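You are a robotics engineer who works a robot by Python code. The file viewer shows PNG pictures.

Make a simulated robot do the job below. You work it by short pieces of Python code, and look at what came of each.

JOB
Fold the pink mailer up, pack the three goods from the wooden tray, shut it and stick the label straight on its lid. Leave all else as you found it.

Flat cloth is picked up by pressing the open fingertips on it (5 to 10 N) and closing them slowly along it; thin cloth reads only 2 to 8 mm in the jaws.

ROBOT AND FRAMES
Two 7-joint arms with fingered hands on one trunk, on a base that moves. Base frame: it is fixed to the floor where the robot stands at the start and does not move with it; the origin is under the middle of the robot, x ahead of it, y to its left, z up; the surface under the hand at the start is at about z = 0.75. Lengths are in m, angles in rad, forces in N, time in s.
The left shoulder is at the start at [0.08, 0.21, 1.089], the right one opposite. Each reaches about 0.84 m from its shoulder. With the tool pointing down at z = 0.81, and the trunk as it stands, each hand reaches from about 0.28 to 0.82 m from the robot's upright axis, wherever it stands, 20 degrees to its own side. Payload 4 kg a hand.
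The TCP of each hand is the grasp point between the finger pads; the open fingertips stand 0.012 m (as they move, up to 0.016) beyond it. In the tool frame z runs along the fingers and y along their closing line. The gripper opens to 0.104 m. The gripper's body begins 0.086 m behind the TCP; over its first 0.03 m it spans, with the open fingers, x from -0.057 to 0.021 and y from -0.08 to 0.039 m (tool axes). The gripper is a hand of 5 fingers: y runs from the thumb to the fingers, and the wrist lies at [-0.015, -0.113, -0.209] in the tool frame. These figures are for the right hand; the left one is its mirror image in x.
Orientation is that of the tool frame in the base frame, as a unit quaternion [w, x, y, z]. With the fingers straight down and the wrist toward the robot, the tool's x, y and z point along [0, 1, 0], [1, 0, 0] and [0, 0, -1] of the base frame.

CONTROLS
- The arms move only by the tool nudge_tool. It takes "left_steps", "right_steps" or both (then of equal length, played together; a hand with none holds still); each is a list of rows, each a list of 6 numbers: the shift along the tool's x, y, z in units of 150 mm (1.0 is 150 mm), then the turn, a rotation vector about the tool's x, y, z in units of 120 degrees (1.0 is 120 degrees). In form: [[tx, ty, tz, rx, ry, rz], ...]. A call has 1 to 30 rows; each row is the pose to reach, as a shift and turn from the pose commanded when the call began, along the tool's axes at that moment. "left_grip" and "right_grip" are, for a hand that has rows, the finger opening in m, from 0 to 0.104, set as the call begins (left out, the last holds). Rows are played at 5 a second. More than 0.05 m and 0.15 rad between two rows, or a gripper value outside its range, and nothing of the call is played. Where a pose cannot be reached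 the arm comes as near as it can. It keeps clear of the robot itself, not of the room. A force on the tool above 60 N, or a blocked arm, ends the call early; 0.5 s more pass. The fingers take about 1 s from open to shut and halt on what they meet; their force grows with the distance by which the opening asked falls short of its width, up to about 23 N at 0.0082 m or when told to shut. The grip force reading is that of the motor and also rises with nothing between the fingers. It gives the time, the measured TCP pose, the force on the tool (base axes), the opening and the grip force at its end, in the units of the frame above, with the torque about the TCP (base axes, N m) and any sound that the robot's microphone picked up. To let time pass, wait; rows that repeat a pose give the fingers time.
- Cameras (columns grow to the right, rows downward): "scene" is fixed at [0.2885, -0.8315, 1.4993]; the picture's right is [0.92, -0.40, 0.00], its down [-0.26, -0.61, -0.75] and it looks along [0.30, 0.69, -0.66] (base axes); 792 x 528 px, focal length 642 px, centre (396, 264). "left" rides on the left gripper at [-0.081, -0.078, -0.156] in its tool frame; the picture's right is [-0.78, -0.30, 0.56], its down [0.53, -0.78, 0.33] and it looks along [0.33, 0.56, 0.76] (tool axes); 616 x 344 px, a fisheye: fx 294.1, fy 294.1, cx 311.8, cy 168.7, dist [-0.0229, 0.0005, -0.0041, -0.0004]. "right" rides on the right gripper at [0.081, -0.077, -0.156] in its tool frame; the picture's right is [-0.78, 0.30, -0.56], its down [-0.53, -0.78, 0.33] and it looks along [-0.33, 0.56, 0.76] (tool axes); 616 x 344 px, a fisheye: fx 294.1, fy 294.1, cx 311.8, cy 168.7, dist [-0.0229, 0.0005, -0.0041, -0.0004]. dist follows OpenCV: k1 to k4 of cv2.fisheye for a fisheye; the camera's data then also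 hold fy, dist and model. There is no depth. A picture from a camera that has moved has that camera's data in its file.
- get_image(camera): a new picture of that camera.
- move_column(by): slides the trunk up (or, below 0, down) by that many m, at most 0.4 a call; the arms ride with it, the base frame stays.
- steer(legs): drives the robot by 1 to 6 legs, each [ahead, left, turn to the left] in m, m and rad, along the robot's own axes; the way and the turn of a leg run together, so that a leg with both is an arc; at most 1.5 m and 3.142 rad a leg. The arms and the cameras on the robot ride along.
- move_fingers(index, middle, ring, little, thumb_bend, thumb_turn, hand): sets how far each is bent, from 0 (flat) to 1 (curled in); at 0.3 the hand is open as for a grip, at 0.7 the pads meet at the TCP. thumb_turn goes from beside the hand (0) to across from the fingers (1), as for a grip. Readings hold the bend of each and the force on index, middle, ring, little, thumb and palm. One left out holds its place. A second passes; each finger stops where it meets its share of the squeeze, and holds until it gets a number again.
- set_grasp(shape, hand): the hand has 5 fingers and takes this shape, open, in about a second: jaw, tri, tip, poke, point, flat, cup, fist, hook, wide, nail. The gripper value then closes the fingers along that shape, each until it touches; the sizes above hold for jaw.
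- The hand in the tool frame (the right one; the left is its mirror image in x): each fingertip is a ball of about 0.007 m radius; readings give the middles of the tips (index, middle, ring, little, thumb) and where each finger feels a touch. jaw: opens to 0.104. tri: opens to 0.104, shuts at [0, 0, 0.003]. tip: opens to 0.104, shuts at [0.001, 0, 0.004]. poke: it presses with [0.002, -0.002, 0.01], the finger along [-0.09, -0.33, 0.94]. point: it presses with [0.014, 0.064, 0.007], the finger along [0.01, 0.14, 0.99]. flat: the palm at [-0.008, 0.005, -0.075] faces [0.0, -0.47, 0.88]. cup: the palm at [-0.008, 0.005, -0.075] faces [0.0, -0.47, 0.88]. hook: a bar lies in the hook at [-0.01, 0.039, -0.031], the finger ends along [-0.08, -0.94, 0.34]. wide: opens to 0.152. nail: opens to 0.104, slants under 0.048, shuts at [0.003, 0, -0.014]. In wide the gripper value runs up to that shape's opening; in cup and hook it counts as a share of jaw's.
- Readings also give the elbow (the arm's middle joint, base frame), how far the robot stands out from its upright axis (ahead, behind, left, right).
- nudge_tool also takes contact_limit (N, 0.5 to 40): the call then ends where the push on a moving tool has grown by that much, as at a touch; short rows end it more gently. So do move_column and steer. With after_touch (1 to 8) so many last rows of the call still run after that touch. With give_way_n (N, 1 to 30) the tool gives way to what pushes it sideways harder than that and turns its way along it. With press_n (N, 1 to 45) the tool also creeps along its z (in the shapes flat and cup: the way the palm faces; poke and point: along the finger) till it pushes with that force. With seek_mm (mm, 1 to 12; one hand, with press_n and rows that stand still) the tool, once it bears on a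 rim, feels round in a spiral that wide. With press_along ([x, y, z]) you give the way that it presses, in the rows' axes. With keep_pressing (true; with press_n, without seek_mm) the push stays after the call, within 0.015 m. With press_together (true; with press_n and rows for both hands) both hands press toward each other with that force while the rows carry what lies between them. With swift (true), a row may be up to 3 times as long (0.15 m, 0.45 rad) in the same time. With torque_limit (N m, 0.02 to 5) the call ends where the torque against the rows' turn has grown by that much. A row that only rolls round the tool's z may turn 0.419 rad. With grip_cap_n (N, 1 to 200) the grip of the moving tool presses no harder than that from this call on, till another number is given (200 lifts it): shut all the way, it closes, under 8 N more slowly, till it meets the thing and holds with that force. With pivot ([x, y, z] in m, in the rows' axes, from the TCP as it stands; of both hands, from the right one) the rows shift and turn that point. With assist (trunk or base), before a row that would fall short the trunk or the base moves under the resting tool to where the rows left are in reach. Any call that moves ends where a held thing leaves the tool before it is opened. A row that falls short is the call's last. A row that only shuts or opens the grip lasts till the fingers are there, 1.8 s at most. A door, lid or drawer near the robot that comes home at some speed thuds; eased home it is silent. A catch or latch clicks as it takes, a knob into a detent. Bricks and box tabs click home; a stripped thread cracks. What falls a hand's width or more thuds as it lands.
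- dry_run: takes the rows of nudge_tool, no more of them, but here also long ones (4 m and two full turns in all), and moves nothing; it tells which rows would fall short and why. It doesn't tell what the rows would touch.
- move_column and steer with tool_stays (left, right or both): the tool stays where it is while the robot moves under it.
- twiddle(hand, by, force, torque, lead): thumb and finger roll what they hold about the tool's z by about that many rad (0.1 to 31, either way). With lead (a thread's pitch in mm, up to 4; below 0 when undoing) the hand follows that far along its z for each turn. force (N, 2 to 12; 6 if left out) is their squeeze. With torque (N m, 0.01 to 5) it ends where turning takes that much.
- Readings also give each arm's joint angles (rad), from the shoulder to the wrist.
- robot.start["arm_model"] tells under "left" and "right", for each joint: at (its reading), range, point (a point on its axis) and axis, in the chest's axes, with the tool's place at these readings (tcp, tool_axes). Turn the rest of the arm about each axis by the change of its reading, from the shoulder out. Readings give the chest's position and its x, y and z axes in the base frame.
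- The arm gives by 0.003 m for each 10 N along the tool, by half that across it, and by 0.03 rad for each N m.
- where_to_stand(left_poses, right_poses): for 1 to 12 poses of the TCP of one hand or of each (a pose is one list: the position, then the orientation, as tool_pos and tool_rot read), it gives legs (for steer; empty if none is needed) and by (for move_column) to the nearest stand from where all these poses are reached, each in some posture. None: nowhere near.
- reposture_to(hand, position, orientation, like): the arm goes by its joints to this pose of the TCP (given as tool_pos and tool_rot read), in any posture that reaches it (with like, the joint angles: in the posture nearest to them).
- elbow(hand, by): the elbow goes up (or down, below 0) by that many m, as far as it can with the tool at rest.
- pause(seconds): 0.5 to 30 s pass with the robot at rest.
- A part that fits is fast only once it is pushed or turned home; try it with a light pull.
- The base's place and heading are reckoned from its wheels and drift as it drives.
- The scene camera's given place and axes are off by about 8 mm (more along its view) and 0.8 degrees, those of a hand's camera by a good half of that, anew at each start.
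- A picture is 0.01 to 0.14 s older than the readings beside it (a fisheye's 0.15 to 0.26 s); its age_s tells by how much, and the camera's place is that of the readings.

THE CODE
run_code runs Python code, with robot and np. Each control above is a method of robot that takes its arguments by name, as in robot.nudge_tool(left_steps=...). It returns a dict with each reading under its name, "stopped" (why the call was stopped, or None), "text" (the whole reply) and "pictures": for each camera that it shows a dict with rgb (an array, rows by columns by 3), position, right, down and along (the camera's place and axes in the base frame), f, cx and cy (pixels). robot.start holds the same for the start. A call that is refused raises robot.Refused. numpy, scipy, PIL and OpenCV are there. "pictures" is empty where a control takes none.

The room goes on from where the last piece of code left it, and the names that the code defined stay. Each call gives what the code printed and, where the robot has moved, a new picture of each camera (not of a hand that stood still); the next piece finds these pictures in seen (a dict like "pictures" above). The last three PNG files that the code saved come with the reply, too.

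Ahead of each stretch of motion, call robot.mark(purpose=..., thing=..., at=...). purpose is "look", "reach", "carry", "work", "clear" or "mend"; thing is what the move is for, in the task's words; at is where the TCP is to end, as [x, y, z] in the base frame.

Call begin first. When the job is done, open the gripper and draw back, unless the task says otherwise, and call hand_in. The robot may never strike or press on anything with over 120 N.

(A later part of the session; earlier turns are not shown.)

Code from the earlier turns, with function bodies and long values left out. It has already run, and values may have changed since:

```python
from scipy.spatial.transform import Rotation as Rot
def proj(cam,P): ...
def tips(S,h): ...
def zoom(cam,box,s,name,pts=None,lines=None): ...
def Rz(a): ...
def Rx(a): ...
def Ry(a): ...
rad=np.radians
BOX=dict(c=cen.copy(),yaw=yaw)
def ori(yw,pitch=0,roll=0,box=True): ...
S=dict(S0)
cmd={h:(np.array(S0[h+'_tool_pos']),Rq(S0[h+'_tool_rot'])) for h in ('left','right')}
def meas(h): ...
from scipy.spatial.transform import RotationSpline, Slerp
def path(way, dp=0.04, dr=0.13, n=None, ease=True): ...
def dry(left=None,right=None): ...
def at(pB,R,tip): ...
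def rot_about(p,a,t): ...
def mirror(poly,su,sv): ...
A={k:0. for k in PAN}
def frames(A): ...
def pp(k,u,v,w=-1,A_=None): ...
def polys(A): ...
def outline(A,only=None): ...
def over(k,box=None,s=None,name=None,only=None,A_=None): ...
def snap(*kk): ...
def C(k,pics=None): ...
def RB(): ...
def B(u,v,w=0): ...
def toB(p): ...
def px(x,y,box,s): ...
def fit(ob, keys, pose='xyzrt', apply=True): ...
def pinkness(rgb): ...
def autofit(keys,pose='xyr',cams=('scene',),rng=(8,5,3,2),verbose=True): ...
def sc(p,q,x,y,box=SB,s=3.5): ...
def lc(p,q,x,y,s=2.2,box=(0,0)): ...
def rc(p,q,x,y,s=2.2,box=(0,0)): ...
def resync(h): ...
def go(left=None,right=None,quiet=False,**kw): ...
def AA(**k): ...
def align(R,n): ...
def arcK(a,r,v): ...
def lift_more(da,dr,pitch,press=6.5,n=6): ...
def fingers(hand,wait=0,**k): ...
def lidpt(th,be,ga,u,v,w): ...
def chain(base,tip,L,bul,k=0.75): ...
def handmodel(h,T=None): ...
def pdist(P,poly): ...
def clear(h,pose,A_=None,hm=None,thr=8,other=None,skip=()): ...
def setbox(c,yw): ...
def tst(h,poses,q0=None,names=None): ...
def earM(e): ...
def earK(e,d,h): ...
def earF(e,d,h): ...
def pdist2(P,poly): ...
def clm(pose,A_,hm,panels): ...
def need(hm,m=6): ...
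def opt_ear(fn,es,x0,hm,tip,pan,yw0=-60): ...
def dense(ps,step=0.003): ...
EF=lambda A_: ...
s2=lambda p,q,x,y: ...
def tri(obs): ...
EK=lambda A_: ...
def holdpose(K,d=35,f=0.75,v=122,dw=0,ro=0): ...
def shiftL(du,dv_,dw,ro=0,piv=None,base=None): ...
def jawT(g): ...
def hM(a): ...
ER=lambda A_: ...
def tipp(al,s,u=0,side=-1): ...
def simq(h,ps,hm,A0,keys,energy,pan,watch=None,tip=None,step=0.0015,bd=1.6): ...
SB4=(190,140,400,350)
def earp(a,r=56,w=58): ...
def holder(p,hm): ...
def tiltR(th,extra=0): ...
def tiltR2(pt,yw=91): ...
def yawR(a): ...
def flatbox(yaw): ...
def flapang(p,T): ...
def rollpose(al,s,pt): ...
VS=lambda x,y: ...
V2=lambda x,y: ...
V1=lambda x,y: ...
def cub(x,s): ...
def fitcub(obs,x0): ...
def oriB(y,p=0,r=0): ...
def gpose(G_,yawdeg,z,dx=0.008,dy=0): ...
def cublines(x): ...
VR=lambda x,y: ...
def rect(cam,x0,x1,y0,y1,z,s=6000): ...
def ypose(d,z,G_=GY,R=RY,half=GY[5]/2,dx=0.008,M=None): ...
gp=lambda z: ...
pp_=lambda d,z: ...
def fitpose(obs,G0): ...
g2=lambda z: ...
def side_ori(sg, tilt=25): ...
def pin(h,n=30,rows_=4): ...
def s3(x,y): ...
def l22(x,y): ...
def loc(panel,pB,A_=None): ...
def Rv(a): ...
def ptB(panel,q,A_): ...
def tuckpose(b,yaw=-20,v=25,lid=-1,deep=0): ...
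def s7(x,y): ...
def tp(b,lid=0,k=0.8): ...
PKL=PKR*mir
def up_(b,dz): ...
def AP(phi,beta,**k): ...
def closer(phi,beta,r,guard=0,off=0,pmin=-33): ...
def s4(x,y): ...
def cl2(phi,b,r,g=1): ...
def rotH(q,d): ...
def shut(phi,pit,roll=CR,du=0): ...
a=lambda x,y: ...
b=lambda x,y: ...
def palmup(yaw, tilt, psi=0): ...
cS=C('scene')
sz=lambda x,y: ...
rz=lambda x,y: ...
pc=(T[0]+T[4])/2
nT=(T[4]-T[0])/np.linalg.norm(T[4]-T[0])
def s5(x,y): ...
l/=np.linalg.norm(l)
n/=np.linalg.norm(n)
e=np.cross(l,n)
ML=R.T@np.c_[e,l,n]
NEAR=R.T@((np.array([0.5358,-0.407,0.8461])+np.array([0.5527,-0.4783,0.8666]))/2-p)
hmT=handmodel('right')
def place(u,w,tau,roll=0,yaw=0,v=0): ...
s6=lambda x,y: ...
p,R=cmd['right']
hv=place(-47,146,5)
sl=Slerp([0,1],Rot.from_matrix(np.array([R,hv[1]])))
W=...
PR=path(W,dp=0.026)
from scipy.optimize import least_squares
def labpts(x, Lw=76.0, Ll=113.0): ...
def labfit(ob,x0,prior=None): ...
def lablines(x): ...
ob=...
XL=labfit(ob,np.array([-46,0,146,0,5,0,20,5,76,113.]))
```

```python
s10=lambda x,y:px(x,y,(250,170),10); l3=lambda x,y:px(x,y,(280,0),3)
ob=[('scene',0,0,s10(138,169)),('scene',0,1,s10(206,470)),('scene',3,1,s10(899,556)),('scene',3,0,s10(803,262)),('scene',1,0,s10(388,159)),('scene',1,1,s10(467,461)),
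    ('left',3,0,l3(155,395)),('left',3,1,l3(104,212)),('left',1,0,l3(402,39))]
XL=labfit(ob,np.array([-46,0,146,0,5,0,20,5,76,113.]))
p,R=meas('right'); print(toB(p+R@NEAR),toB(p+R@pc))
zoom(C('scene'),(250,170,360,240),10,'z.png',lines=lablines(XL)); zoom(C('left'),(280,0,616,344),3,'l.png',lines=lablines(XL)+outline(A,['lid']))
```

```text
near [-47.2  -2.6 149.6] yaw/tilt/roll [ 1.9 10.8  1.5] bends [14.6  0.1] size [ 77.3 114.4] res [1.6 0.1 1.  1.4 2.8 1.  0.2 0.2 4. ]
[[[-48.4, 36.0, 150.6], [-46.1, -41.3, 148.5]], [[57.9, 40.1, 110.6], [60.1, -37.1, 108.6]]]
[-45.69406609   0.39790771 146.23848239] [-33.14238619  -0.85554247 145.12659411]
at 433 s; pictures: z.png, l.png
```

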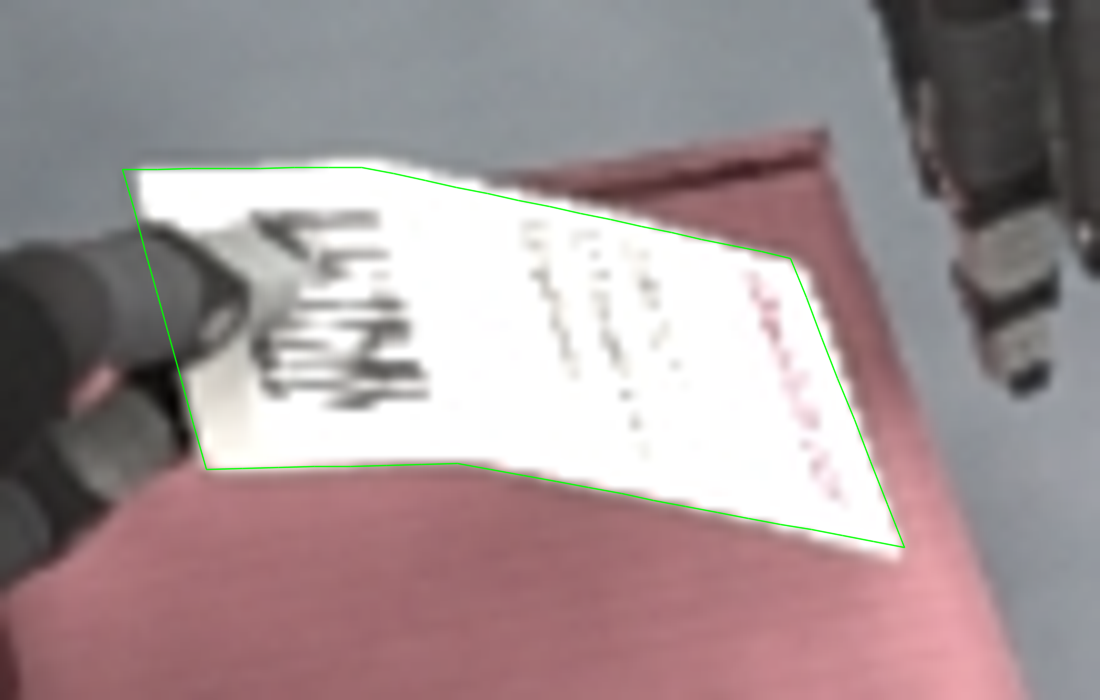

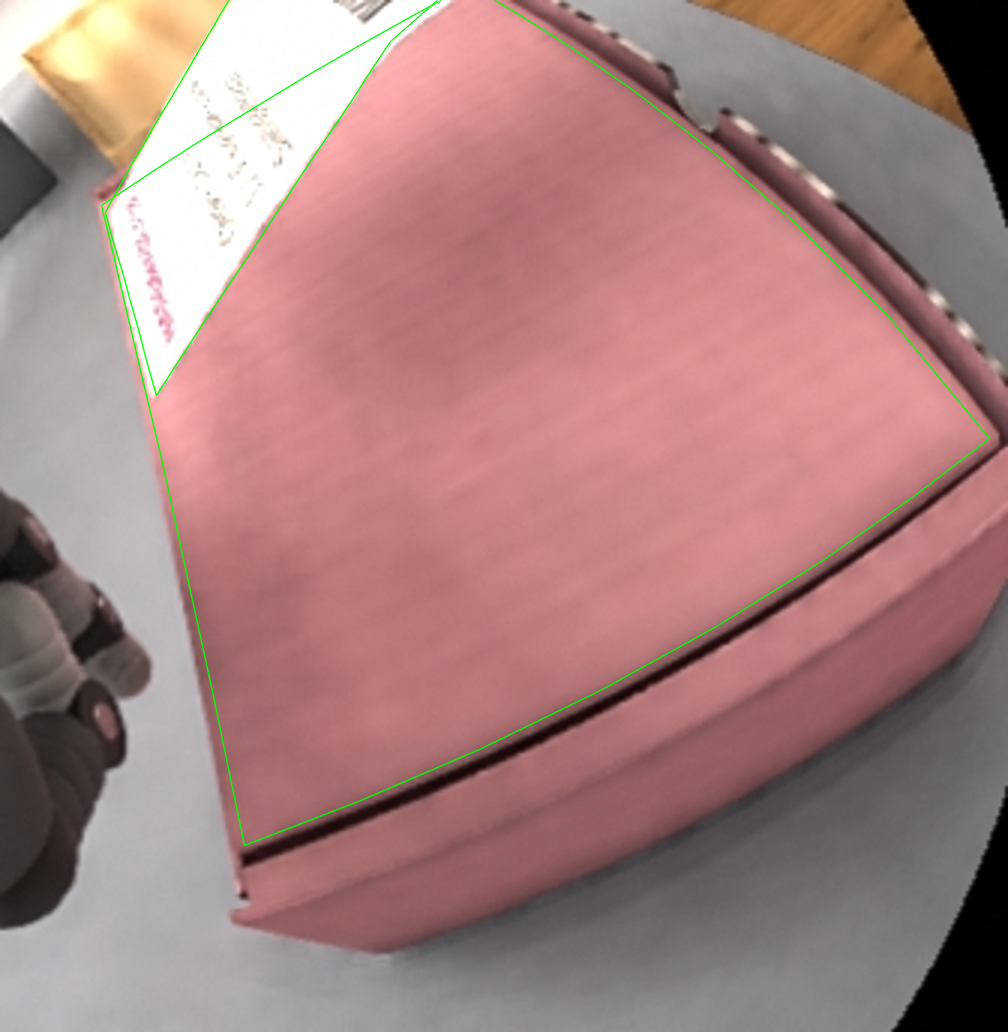

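```python
def nudge_lab(du,dv,dw,yaw=0,roll=0,tilt=0,about=(5,0,130)):
    p,R=cmd['right']; c=B(*about); D=RB()@Rz(rad(yaw))@Ry(rad(tilt))@Rx(rad(roll))@RB().T
    return (c+D@(p-c)+RB()@np.array([du,dv,dw])/1000,D@R)
q=nudge_lab(-2.5,0.5,-27,yaw=-1.0,roll=-1.5)
PR=path([cmd['right'],q],n=6)
resync('left'); RT=ori(-78,12)
PL=path([cmd['left'],at((97,62,92),cmd['left'][1],PKL),at((80,58,108),RT,PKL)],n=6)
robot.mark(purpose='carry',thing='label',at=[float(x) for x in q[0]-np.array([0,0,0.015])])
go(left=PL,right=PR)
snap('scene','right','left')
zoom(C('scene'),(250,175,370,265),9,'z.png'); zoom(C('left'),(280,0,616,300),3.4,'l.png',lines=outline(A,['lid'])); zoom(C('right'),(60,0,400,280),3.5,'r.png',lines=outline(A,['lid']))
```

```text
t 434.8 stopped: None
left B [ 82.9  58.  113.1] xyz [0.5744 0.0136 0.8656] F [-0.5, -0.1, 0.3] gap 0.0001 ff [0.0, 0.1, 0.1, 0.0, 0.0, 0.0] elb [0.2842, 0.2083, 0.9965] err [0. 0. 0.] 0.004
right B [-40.1  -1.2 117.8] xyz [ 0.4445 -0.0284  0.8703] F [0.7, 0.3, -0.1] gap 0.0 ff [1.7, 0.0, 0.0, 0.0, 1.4, 0.0] elb [0.0046, -0.0448, 0.983] err [-0.1 -0.1  0.6] 0.004
  > right_touch: [[0.0004, -0.001, 0.0041], -, -, -, [-0.0005, -0.001, 0.0028]]
  > left joints allow a turn about the tool's z of: [0.698, -3.491]
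  > right joints allow a turn about the tool's z of: [1.396, -0.175]
  > stops so far: 1, the hardest at 63 N
at 435 s; pictures: scene, right, left, z.png, l.png, r.png
```

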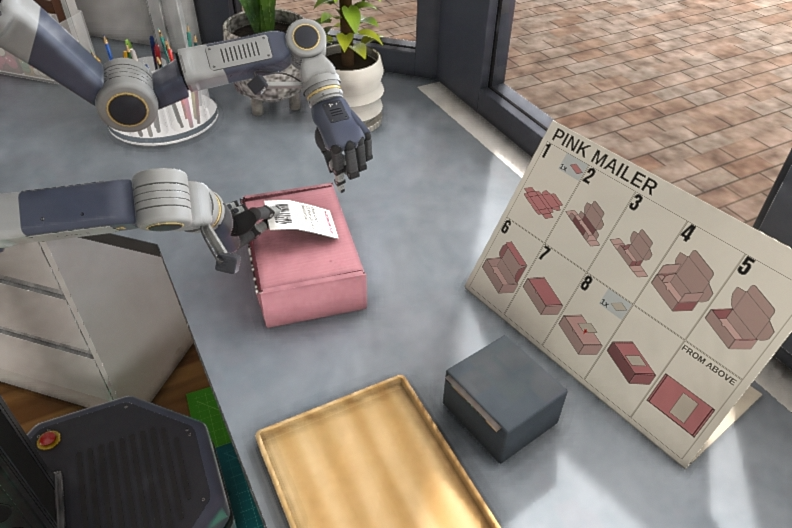

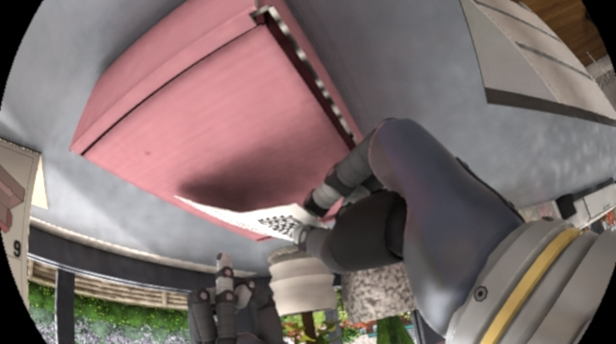

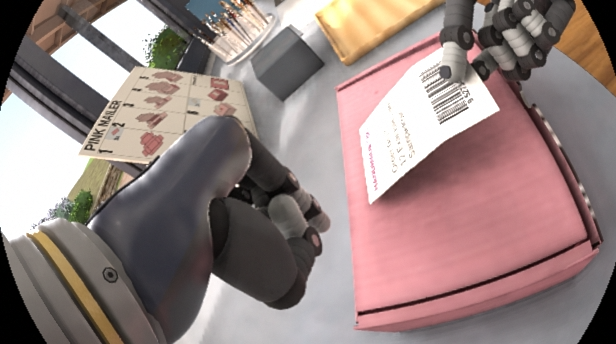

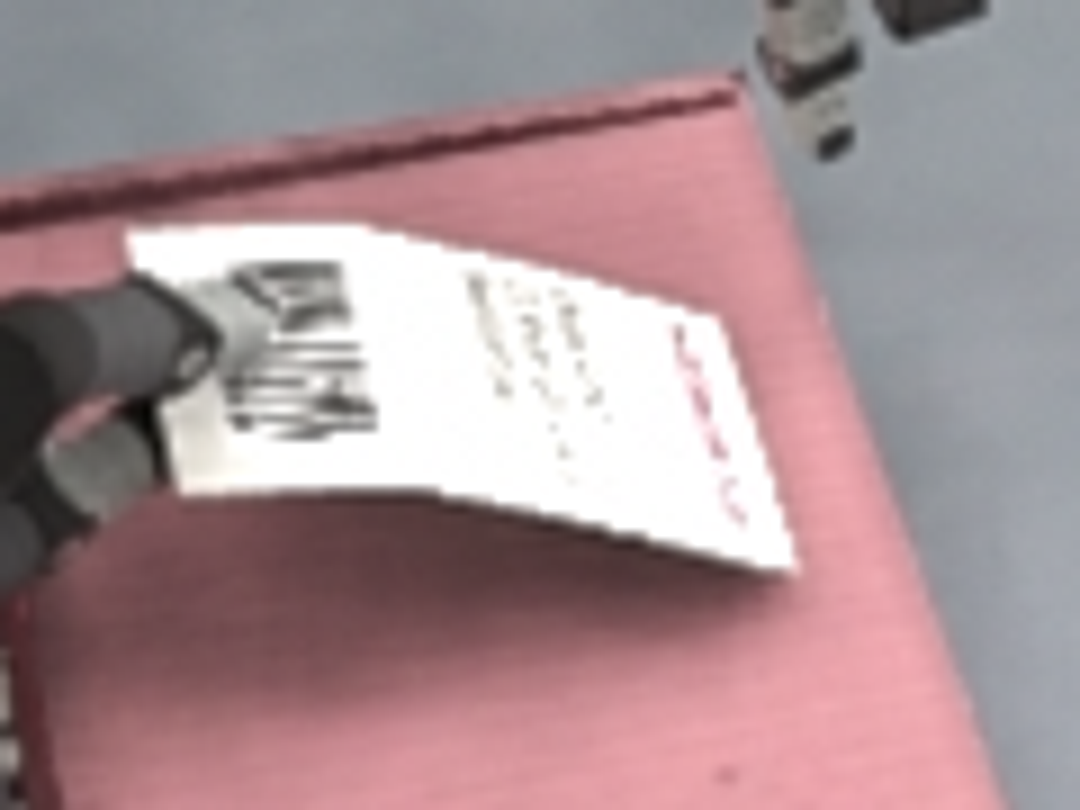

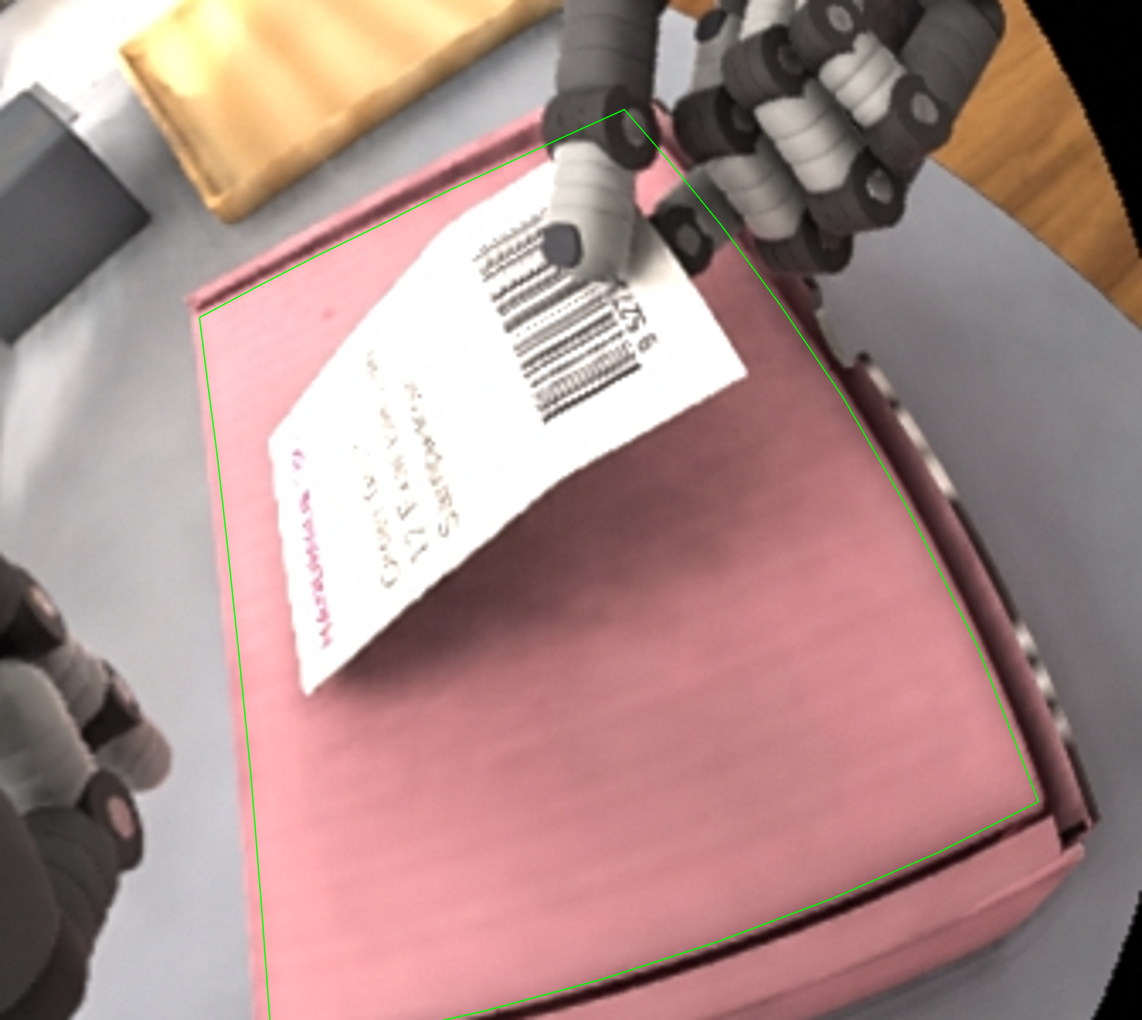

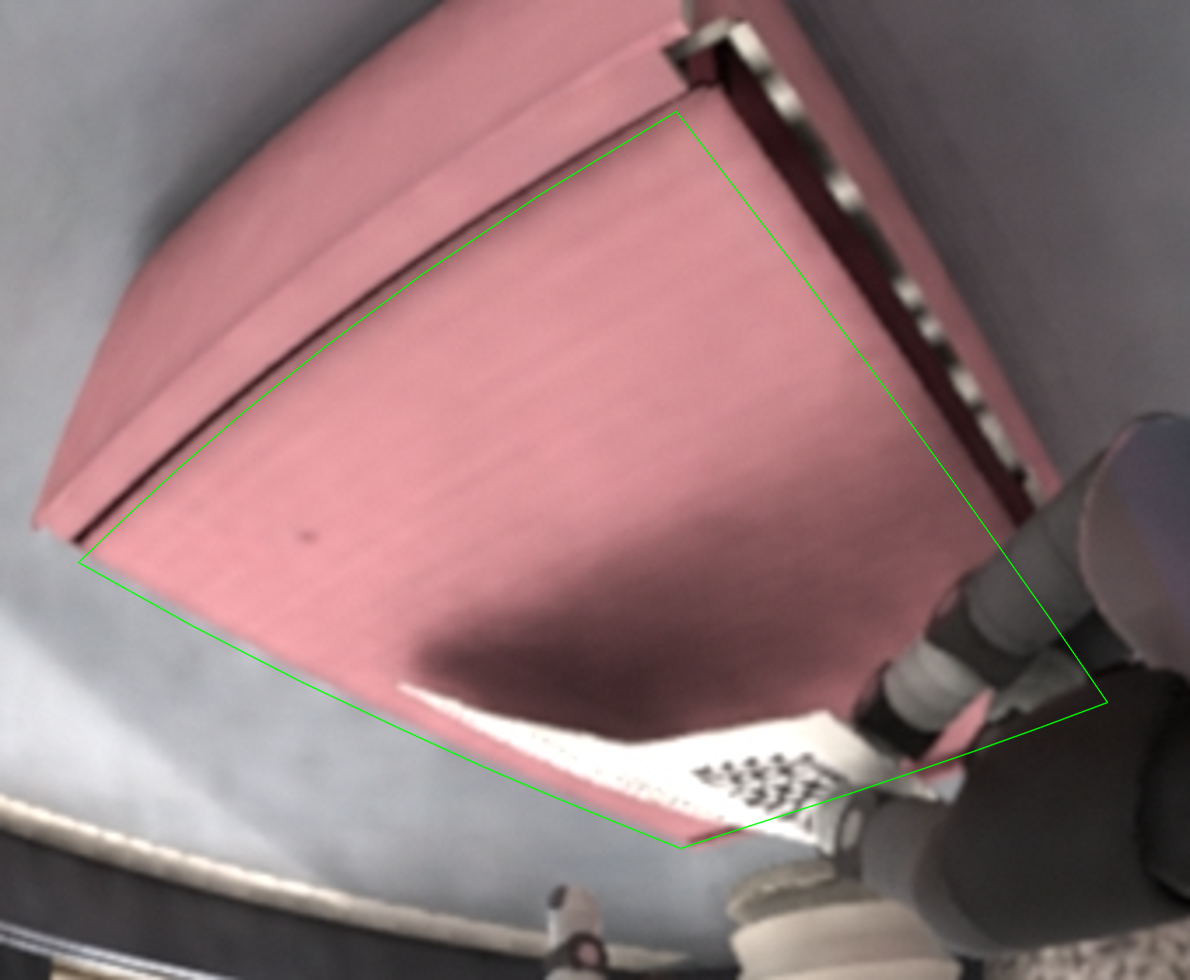

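```python
s9=lambda x,y:px(x,y,(250,175),9); l34=lambda x,y:px(x,y,(280,0),3.4)
ob=[('scene',0,0,s9(125,230)),('scene',0,1,s9(181,494)),('scene',3,1,s9(800,574)),('scene',3,0,s9(718,314)),('scene',1,0,s9(365,224)),('scene',1,1,s9(432,489)),
    ('left',3,0,l34(307,696)),('left',3,1,l34(267,440)),('left',0,0,l34(748,374)),('left',1,0,l34(557,482)),('left',1,1,l34(440,228))]
XL=labfit(ob,np.array([-49,0,120,0,8,0,15,3,76,113.]))
for nm,o in (('fl',(0+3,6)),('fr',(2,7)),('nl',(0,8))):
    X,e_=tri([(C(ob[i][0]),ob[i][3]) for i in o]); print(nm,toB(X).round(1),e_)
# the lid by the same two cameras
for nm,a_,b_ in (('hingeR',s6(864,652),l34(197,316)),('kneeL',s6(97,210),l34(1044,806)),('hingeL',s6(668,112),np.array([357.0,315.0]))):
    X,e_=tri([(C('scene'),a_),(C('left'),b_)]); print(nm,toB(X).round(1),e_)
zoom(C('scene'),(250,175,370,265),9,'z.png',lines=lablines(XL)); zoom(C('left'),(280,0,616,344),3,'l.png',lines=lablines(XL)+outline(A,['lid']))
```

```text
near [-47.4   1.2 120. ] yaw/tilt/roll [-0.   7.3 -0.2] bends [ 5.4 28.1] size [ 77.1 115.6] res [1.1 1.4 0.9 0.1 1.9 1.6 0.4 0.3 0.4 0.4 1. ]
[[[-47.4, 39.8, 119.9], [-47.4, -37.4, 120.1]], [[57.5, 39.6, 81.3], [57.5, -37.5, 81.6]]]
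fl [57.5 39.5 81.6] [np.float64(0.0), np.float64(0.1)]
fr [ 57.1 -37.6  81. ] [np.float64(0.5), np.float64(0.8)]
nl [-48.   40.5 120.5] [np.float64(0.4), np.float64(1.1)]
hingeR [  77.5 -113.1   74.3] [np.float64(0.1), np.float64(0.1)]
kneeL [-77.5 113.3  69.6] [np.float64(0.4), np.float64(0.8)]
hingeL [ 78.9 115.   73. ] [np.float64(0.4), np.float64(1.1)]
at 435 s; pictures: z.png, l.png
```

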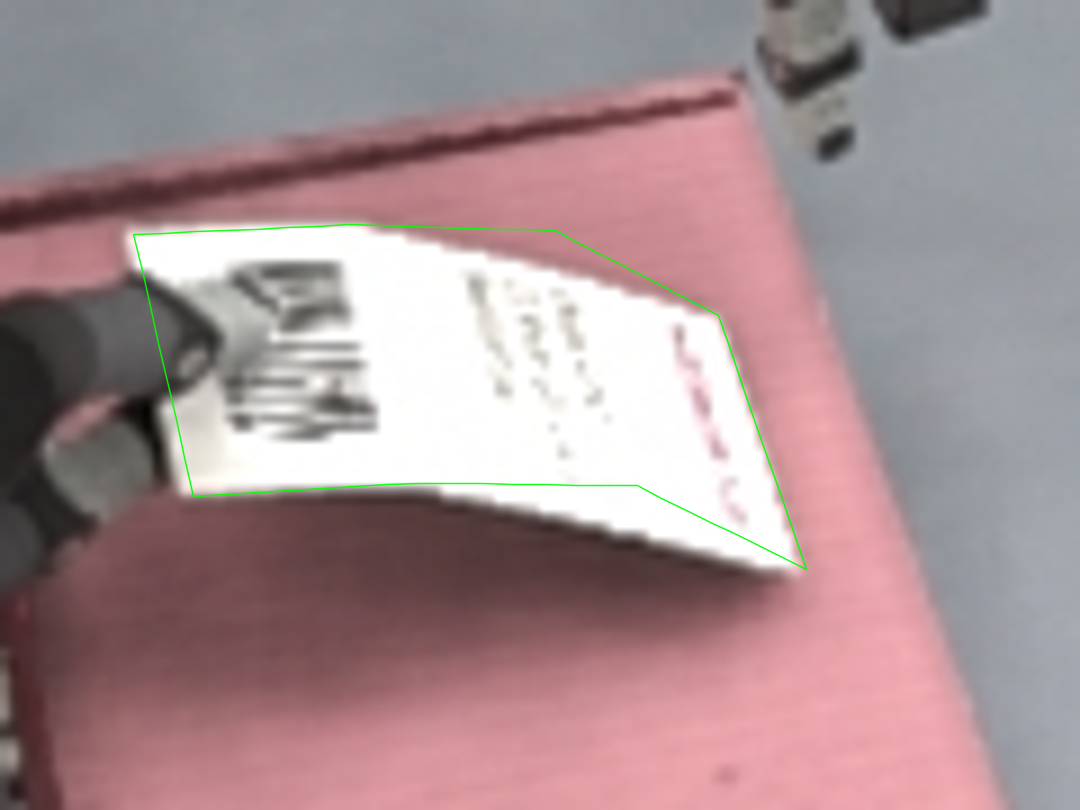

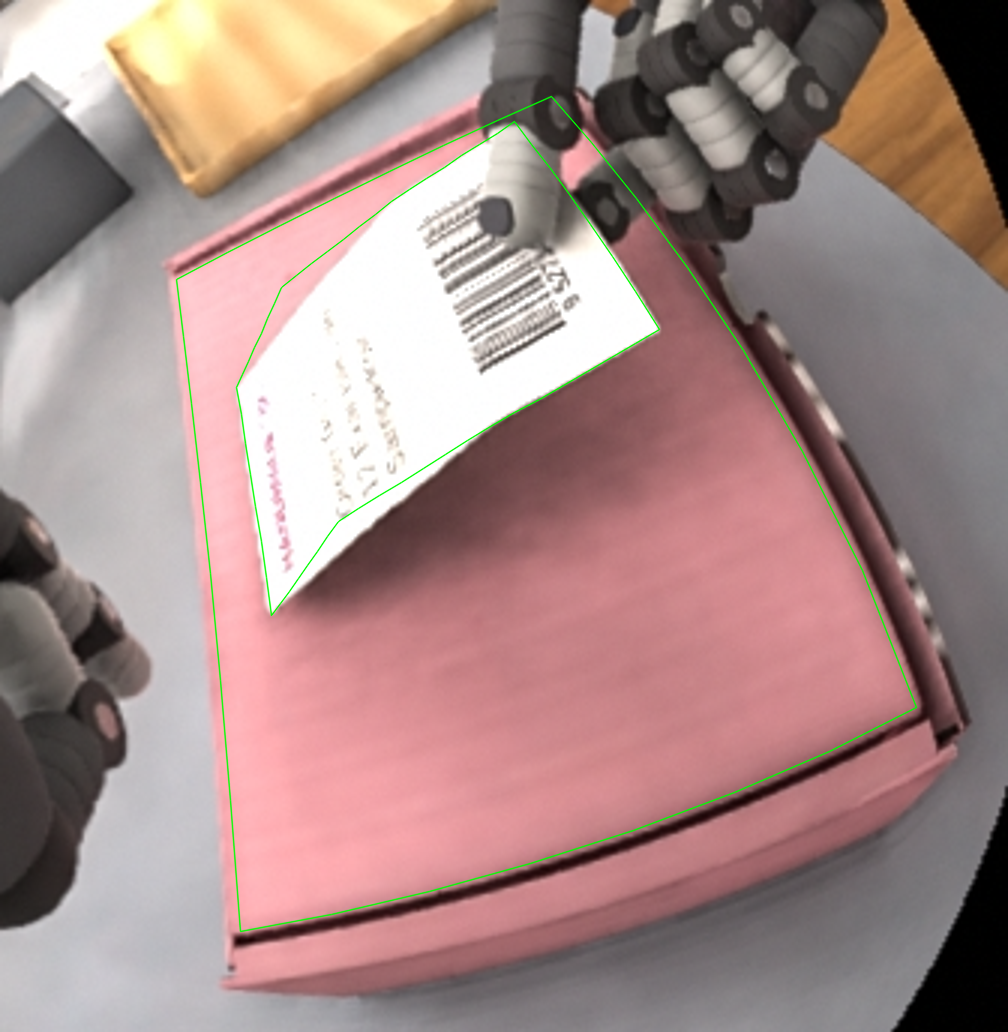

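```python
hmT=handmodel('right'); hmL=handmodel('left')
p,R=cmd['right']; nb=toB(p+R@NEAR); print(nb)
q1=nudge_lab(-0.3,-0.3,-7,about=nb)
q2=nudge_lab(-1.7,-0.3,-13.5,tilt=4,about=nb)
q3=(q2[0]+RB()@np.array([-0.035,-0.022,0.014]),q2[1])
for q in (q1,q2,q3): print(clear('right',q,A,hmT,thr=14))
PR=[path([cmd['right'],q1],n=3)[i] for i in range(3)]+path([q1,q2],n=3)
tk=at((44,2,92),RT,PKL)
PL=path([cmd['left'],at((56,20,103),RT,PKL),tk],n=6)
print(clear('left',at((44,2,81),RT,PKL),A,hmL,thr=14,other=(hmT,q2)))
dry(PL,PR); dry(None,[q1,q2,q3])
```

```text
[-49.48477054   1.82629252 118.9945172 ]
idx0/F:10 idx0/lid:13 idx0/tuck:13 mid0/F:14
idx0/F:5 idx0/lid:8 idx0/tuck:8 mid0/F:9 idx1/lid:9 idx1/tuck:10 idx1/F:12 idx2/lid:14

idx2/lid:-1
every row is in reach
left fingertips at the last pose, as now bent (base frame): [[0.527, -0.036, 0.843], [0.537, -0.02, 0.891], [0.553, -0.014, 0.899], [0.565, -0.01, 0.904], [0.523, -0.024, 0.885]]
right fingertips at the last pose, as now bent (base frame): [[0.446, -0.027, 0.852], [0.398, -0.042, 0.877], [0.387, -0.033, 0.889], [0.379, -0.026, 0.895], [0.448, -0.027, 0.863]]
every row is in reach
right fingertips at the last pose, as now bent (base frame): [[0.408, -0.044, 0.866], [0.36, -0.059, 0.891], [0.35, -0.05, 0.903], [0.342, -0.043, 0.909], [0.411, -0.044, 0.877]]
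at 435 s; pictures: scene
```

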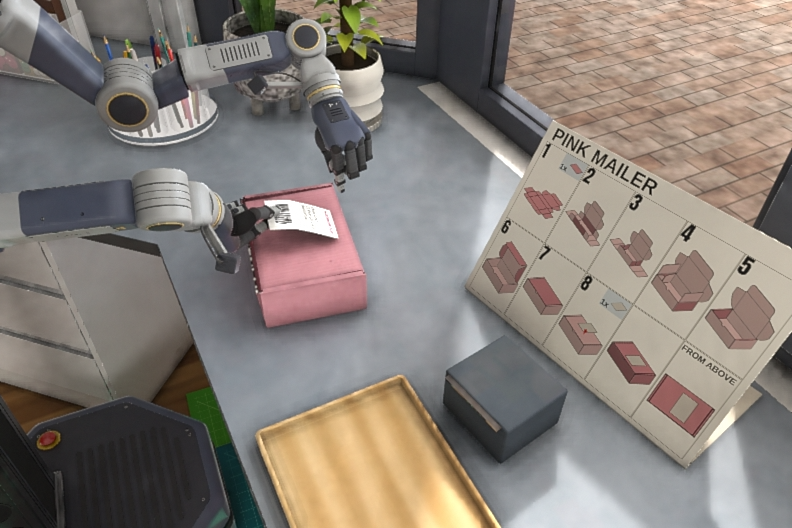

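```python
robot.mark(purpose='carry',thing='label',at=[float(x) for x in q2[0]])
go(left=PL,right=PR)
print(toB(tips(S,'left'))[0].round(1),S['right_fingertips'])
snap('scene','right','left')
TGT=[[B(u,v,ptB('lid',(154.5+76.8-u,0,-2),A)[2]) for u,v in ((57.2,39),(57.2,-38),(-56.6,-38),(-56.6,39),(57.2,39))]]
zoom(C('scene'),(250,175,370,265),9,'z.png',lines=TGT); zoom(C('left'),(250,0,616,344),3,'l.png',lines=TGT+outline(A,['lid']))
```

```text
t 436.3 stopped: None
left B [45.1  5.4 94.3] xyz [ 0.5298 -0.0334  0.8468] F [-0.2, -0.7, 0.4] gap 0.0001 ff [0.1, 0.0, 0.0, 0.0, 0.0, 0.0] elb [0.2457, 0.1927, 0.9682] err [-0.5  1.7 -0.5] 0.007
right B [-42.3  -2.2 103.5] xyz [ 0.4422 -0.0291  0.856 ] F [-0.5, 0.2, -0.6] gap 0.0 ff [1.7, 0.0, 0.0, 0.0, 1.5, 0.0] elb [0.0151, -0.0429, 0.9773] err [-0.5 -0.8  0.4] 0.006
  > right_touch: [[-0.0004, -0.0007, 0.004], -, -, -, [0.0005, -0.001, 0.0034]]
  > left joints allow a turn about the tool's z of: [1.047, -3.665]
  > right joints allow a turn about the tool's z of: [1.222, -0.349]
  > stops so far: 1, the hardest at 63 N
[43.7  3.8 91.4] [[0.0021, 0.0039, 0.0038], [-0.009, -0.0042, -0.0513], [-0.0251, -0.0077, -0.0591], [-0.0354, -0.0076, -0.0655], [-0.0023, -0.0067, 0.0026]]
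at 436 s; pictures: scene, right, left, z.png, l.png
```

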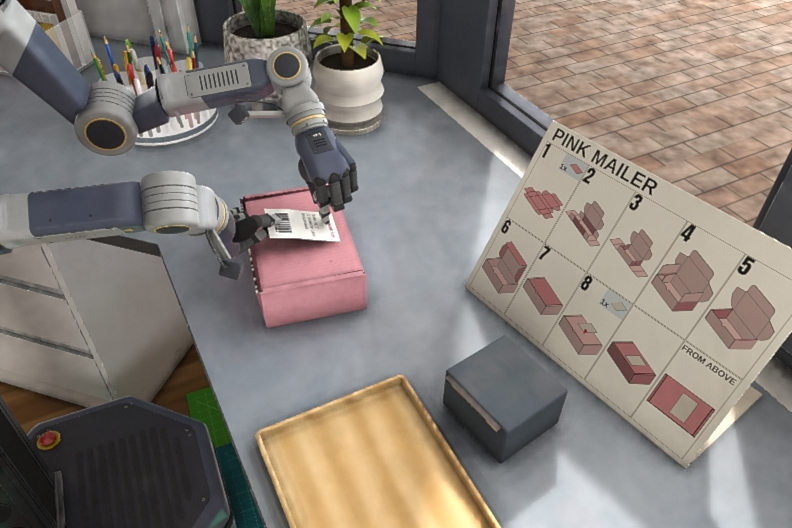

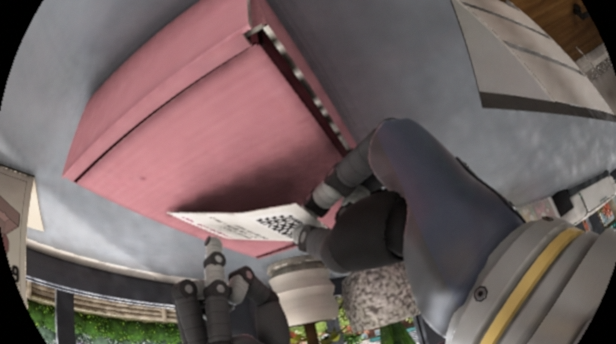

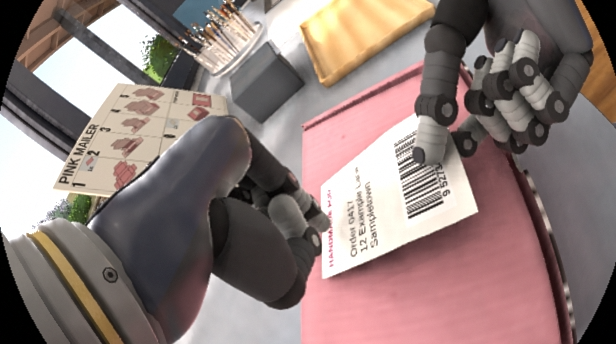

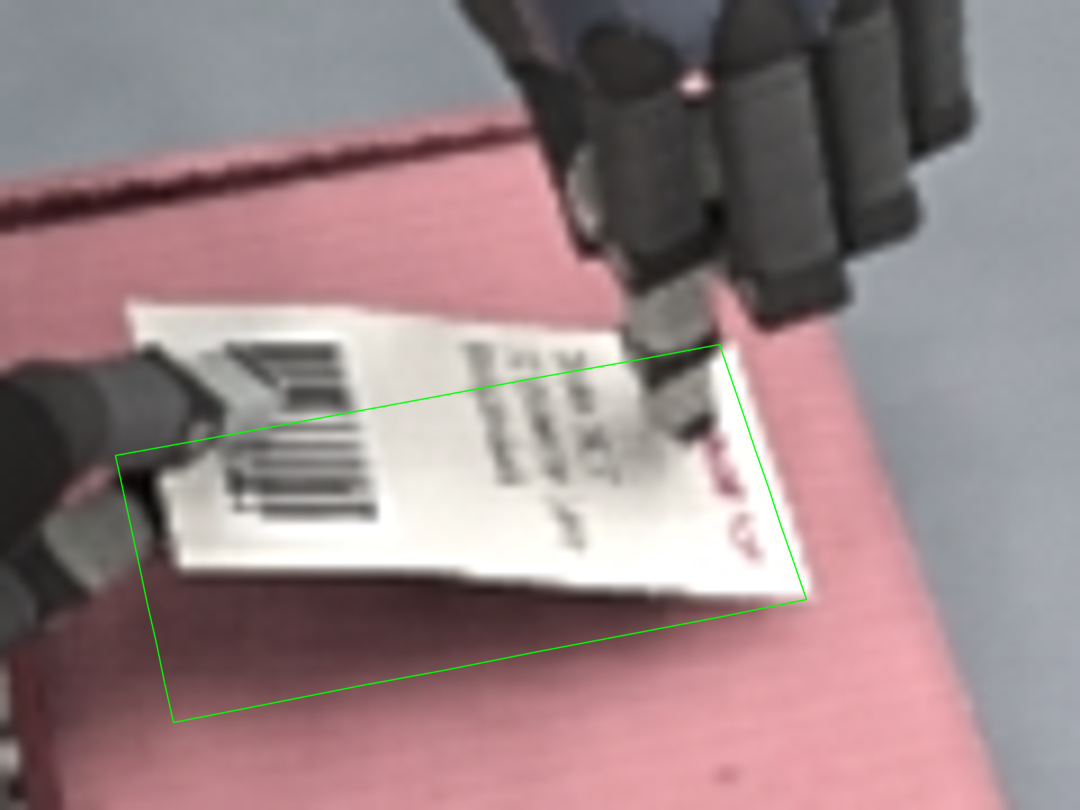

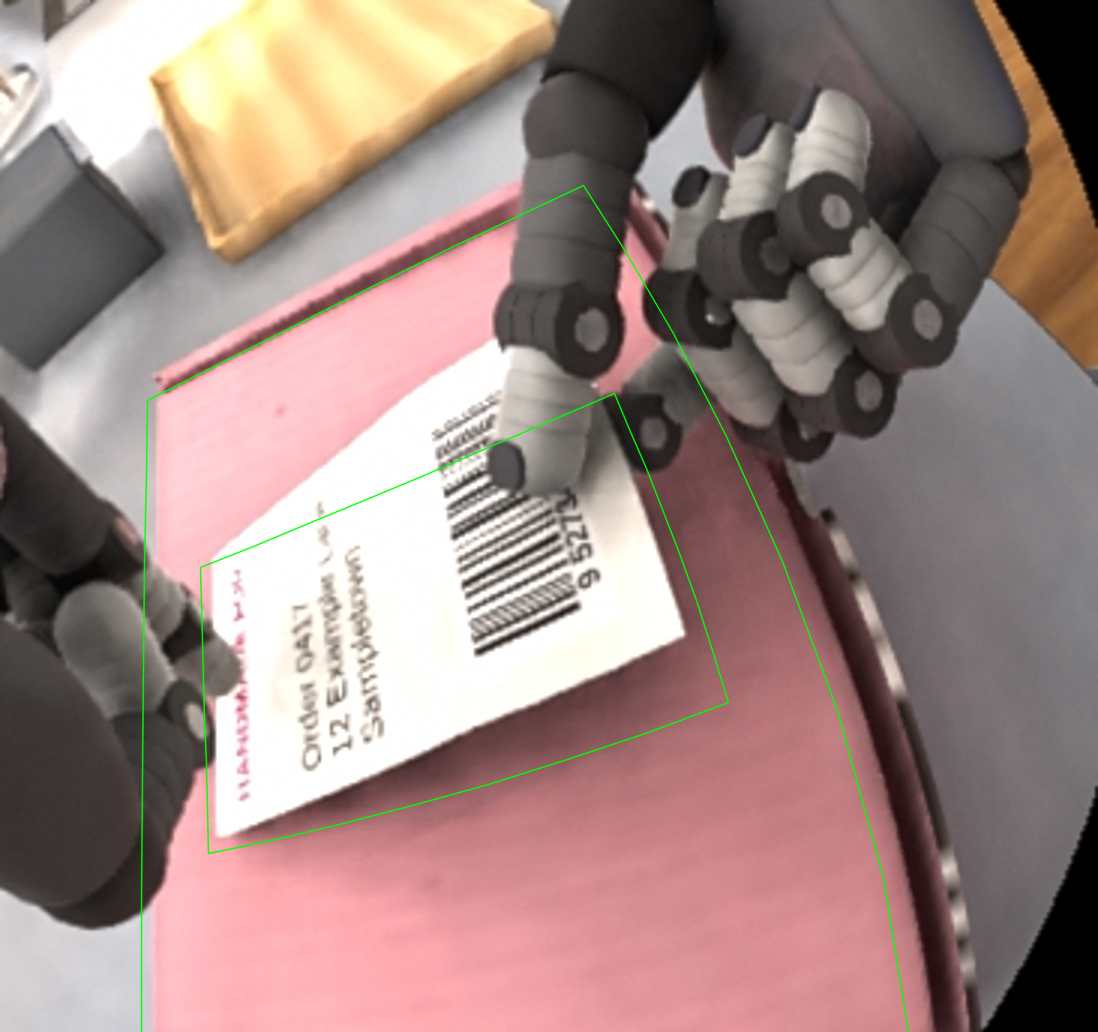

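```python
resync('left')
robot.mark(purpose='work',thing='stick the label',at=[float(x) for x in cmd['left'][0]-np.array([0,0,0.010])])
pin('left',5,7)
print(toB(tips(S,'left'))[0].round(1),S['right_fingertips'])
snap('scene','right','left')
zoom(C('scene'),(250,175,370,265),9,'z.png',lines=TGT); zoom(C('left'),(250,0,616,344),3,'l.png',lines=TGT+outline(A,['lid']))
```

```text
t 437.9 stopped: None
left B [45.2  4.5 85.4] xyz [ 0.5298 -0.0343  0.8379] F [0.0, -1.1, 4.0] gap 0.0001 ff [4.7, 0.0, 0.0, 0.1, 0.0, 0.1] elb [0.2453, 0.1931, 0.9707] err [-0.  -0.1  1.1] 0.005
right B [-42.3  -2.  103.6] xyz [ 0.4422 -0.0289  0.8561] F [1.2, -0.2, -1.2] gap 0.0 ff [1.9, 0.0, 0.1, 0.0, 1.5, 0.0] elb [0.0151, -0.0429, 0.9773] err [-0.5 -0.6  0.5] 0.003
  > left_mean force: [-0.03, 0.01, 1.19]
  > left_still pressing with: 5
  > left_touch: [[-0.0046, 0.0037, 0.0114], -, -, -, -]
  > right_mean force: [0.1, -0.02, -0.27]
  > right_touch: [[0.0004, -0.0012, 0.0035], -, -, -, [-0.0003, -0.0018, 0.0022]]
  > left joints allow a turn about the tool's z of: [1.047, -3.491]
  > stops so far: 1, the hardest at 63 N
[43.2  3.4 82.6] [[0.0021, 0.0039, 0.0038], [-0.009, -0.0042, -0.0513], [-0.0251, -0.0077, -0.0591], [-0.0354, -0.0076, -0.0655], [-0.0023, -0.0067, 0.0026]]
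at 438 s; pictures: scene, left, z.png, l.png
```

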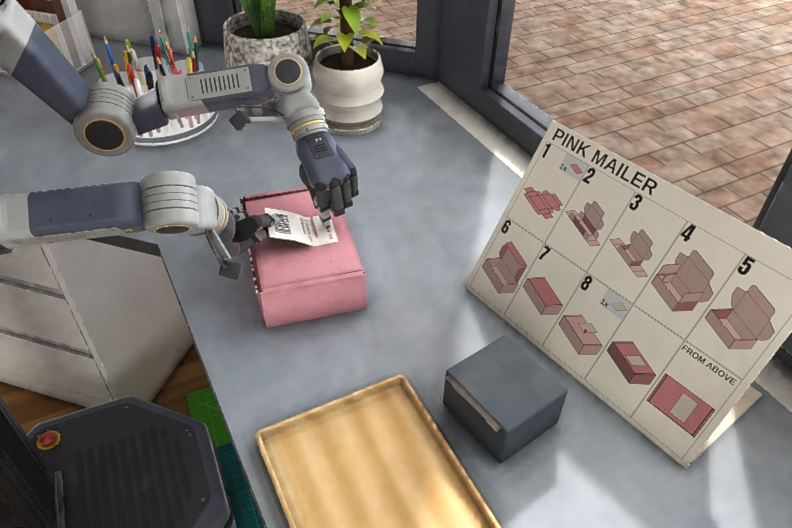

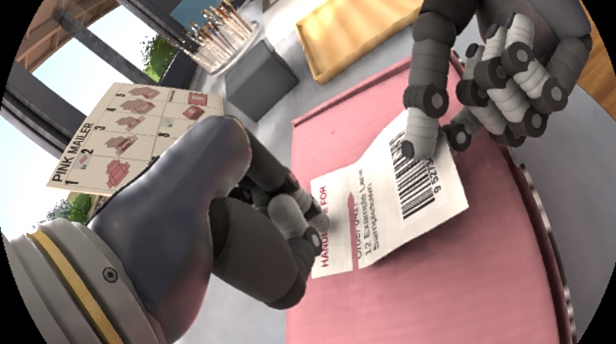

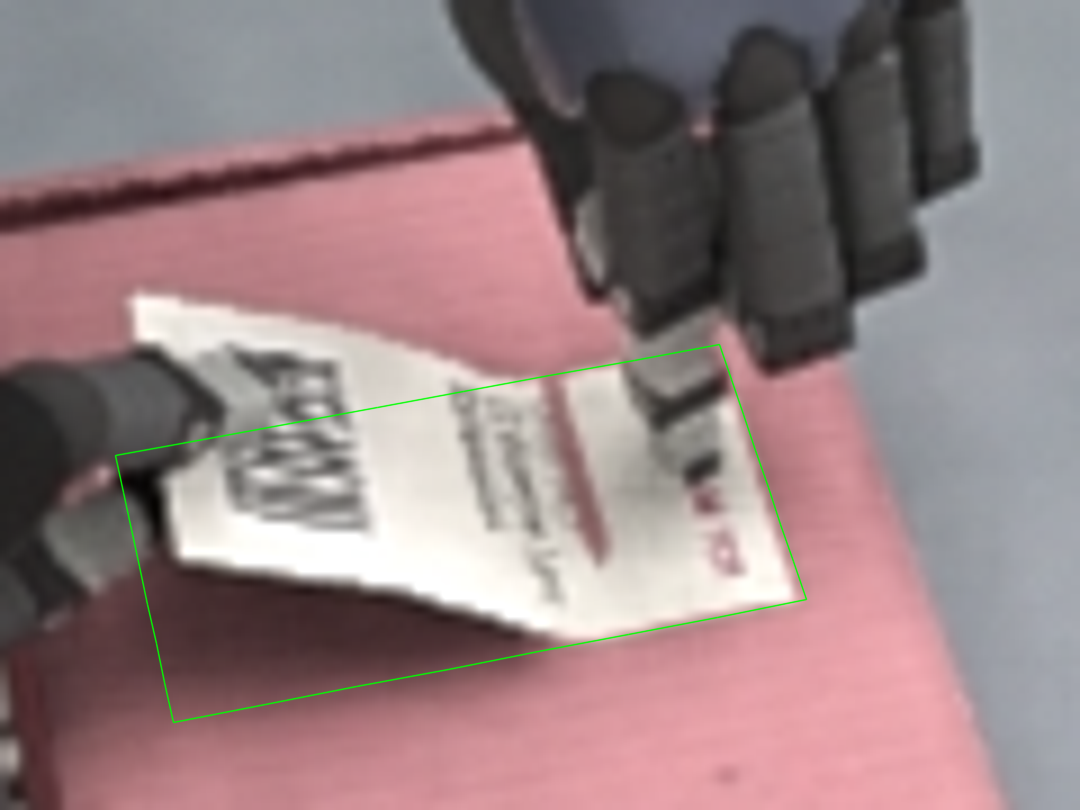

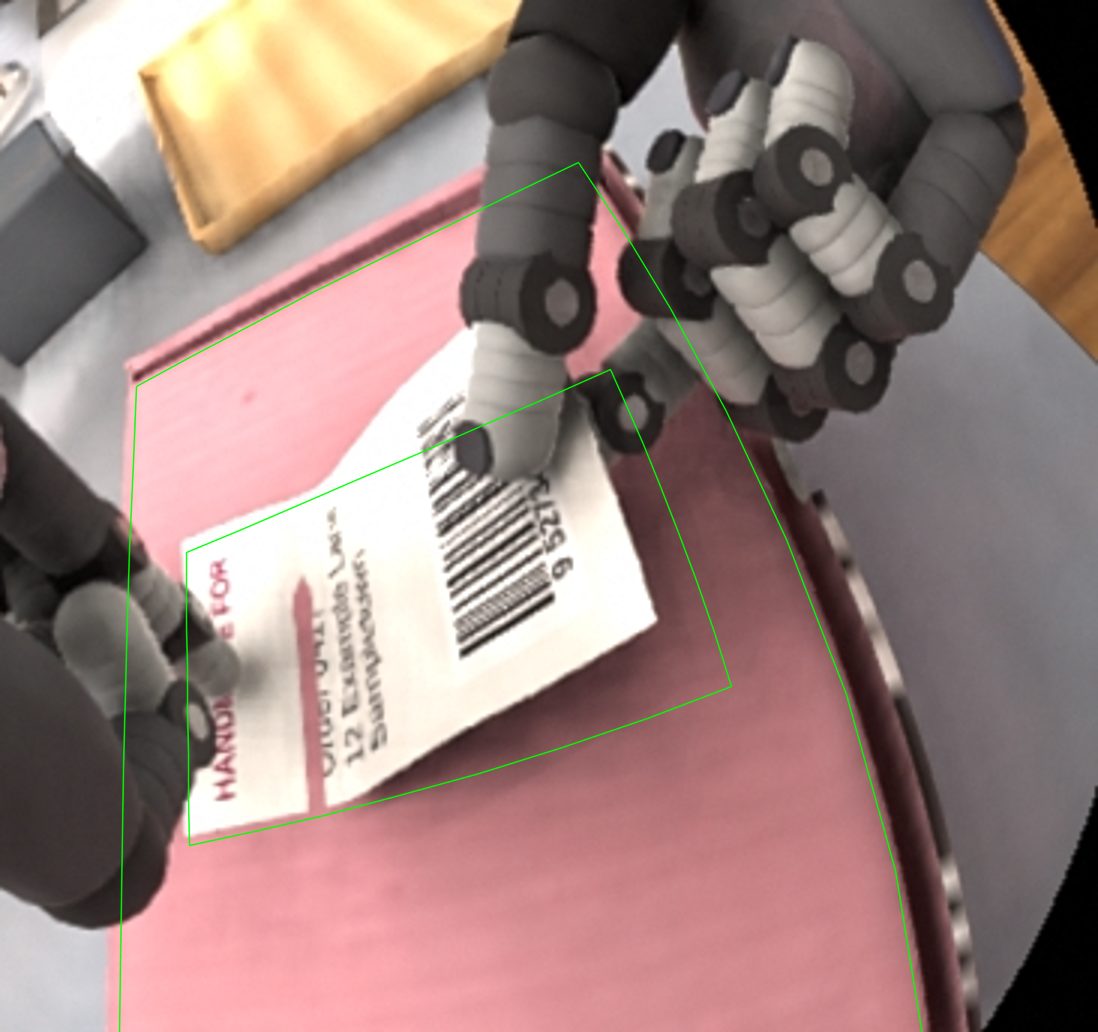

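```python
p,R=cmd['right']; bk=lambda u,v,w:(p+RB()@np.array([u,v,w])/1000,R)
PR=[bk(0,0,2),bk(-1,0,5),bk(-7,-2,8),bk(-17,-7,12),bk(-29,-17,18),bk(-39,-35,27),bk(-45,-60,38),bk(-48,-88,48),bk(-49,-108,54),bk(-49,-116,56)]
dry(None,PR)
robot.mark(purpose='clear',thing='label',at=[float(x) for x in PR[-1][0]])
go(right=PR,right_grip=0.014)
snap('scene','right','left')
zoom(C('scene'),(250,175,370,265),9,'z.png',lines=TGT); zoom(C('left'),(250,0,616,344),3,'l.png',lines=TGT+outline(A,['lid']))
```

```text
every row is in reach
right fingertips at the last pose, as now bent (base frame): [[0.381, -0.135, 0.908], [0.333, -0.151, 0.933], [0.323, -0.141, 0.944], [0.315, -0.134, 0.951], [0.384, -0.136, 0.919]]
t 440.9 stopped: None
left B [45.6  3.7 83.6] xyz [ 0.5301 -0.0352  0.8361] F [0.6, -1.6, 2.6] gap 0.0001 ff [3.0, 0.0, 0.0, 0.0, 0.0, 0.0] elb [0.2472, 0.1914, 0.9683] err [ 0.3 -1.  -0.7] 0.01
right B [ -90.7 -118.2  161.3] xyz [ 0.3785 -0.1374  0.9138] F [-0.4, 0.9, 0.8] gap 0.0111 ff [0.6, 0.0, 0.0, 0.0, 0.0, 0.0] elb [0.0319, -0.0415, 0.9762] err [ 0.1 -0.8  2.2] 0.003
  > left_still pressing with: 5
  > left_touch: [[-0.0051, 0.0016, 0.0097], -, -, -, -]
  > right_touch: [[-0.0014, 0.009, 0.0075], -, -, -, -]
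  > right joints allow a turn about the tool's z of: [0.698, -0.175]
  > stops so far: 1, the hardest at 63 N
at 441 s; pictures: scene, right, z.png, l.png
```

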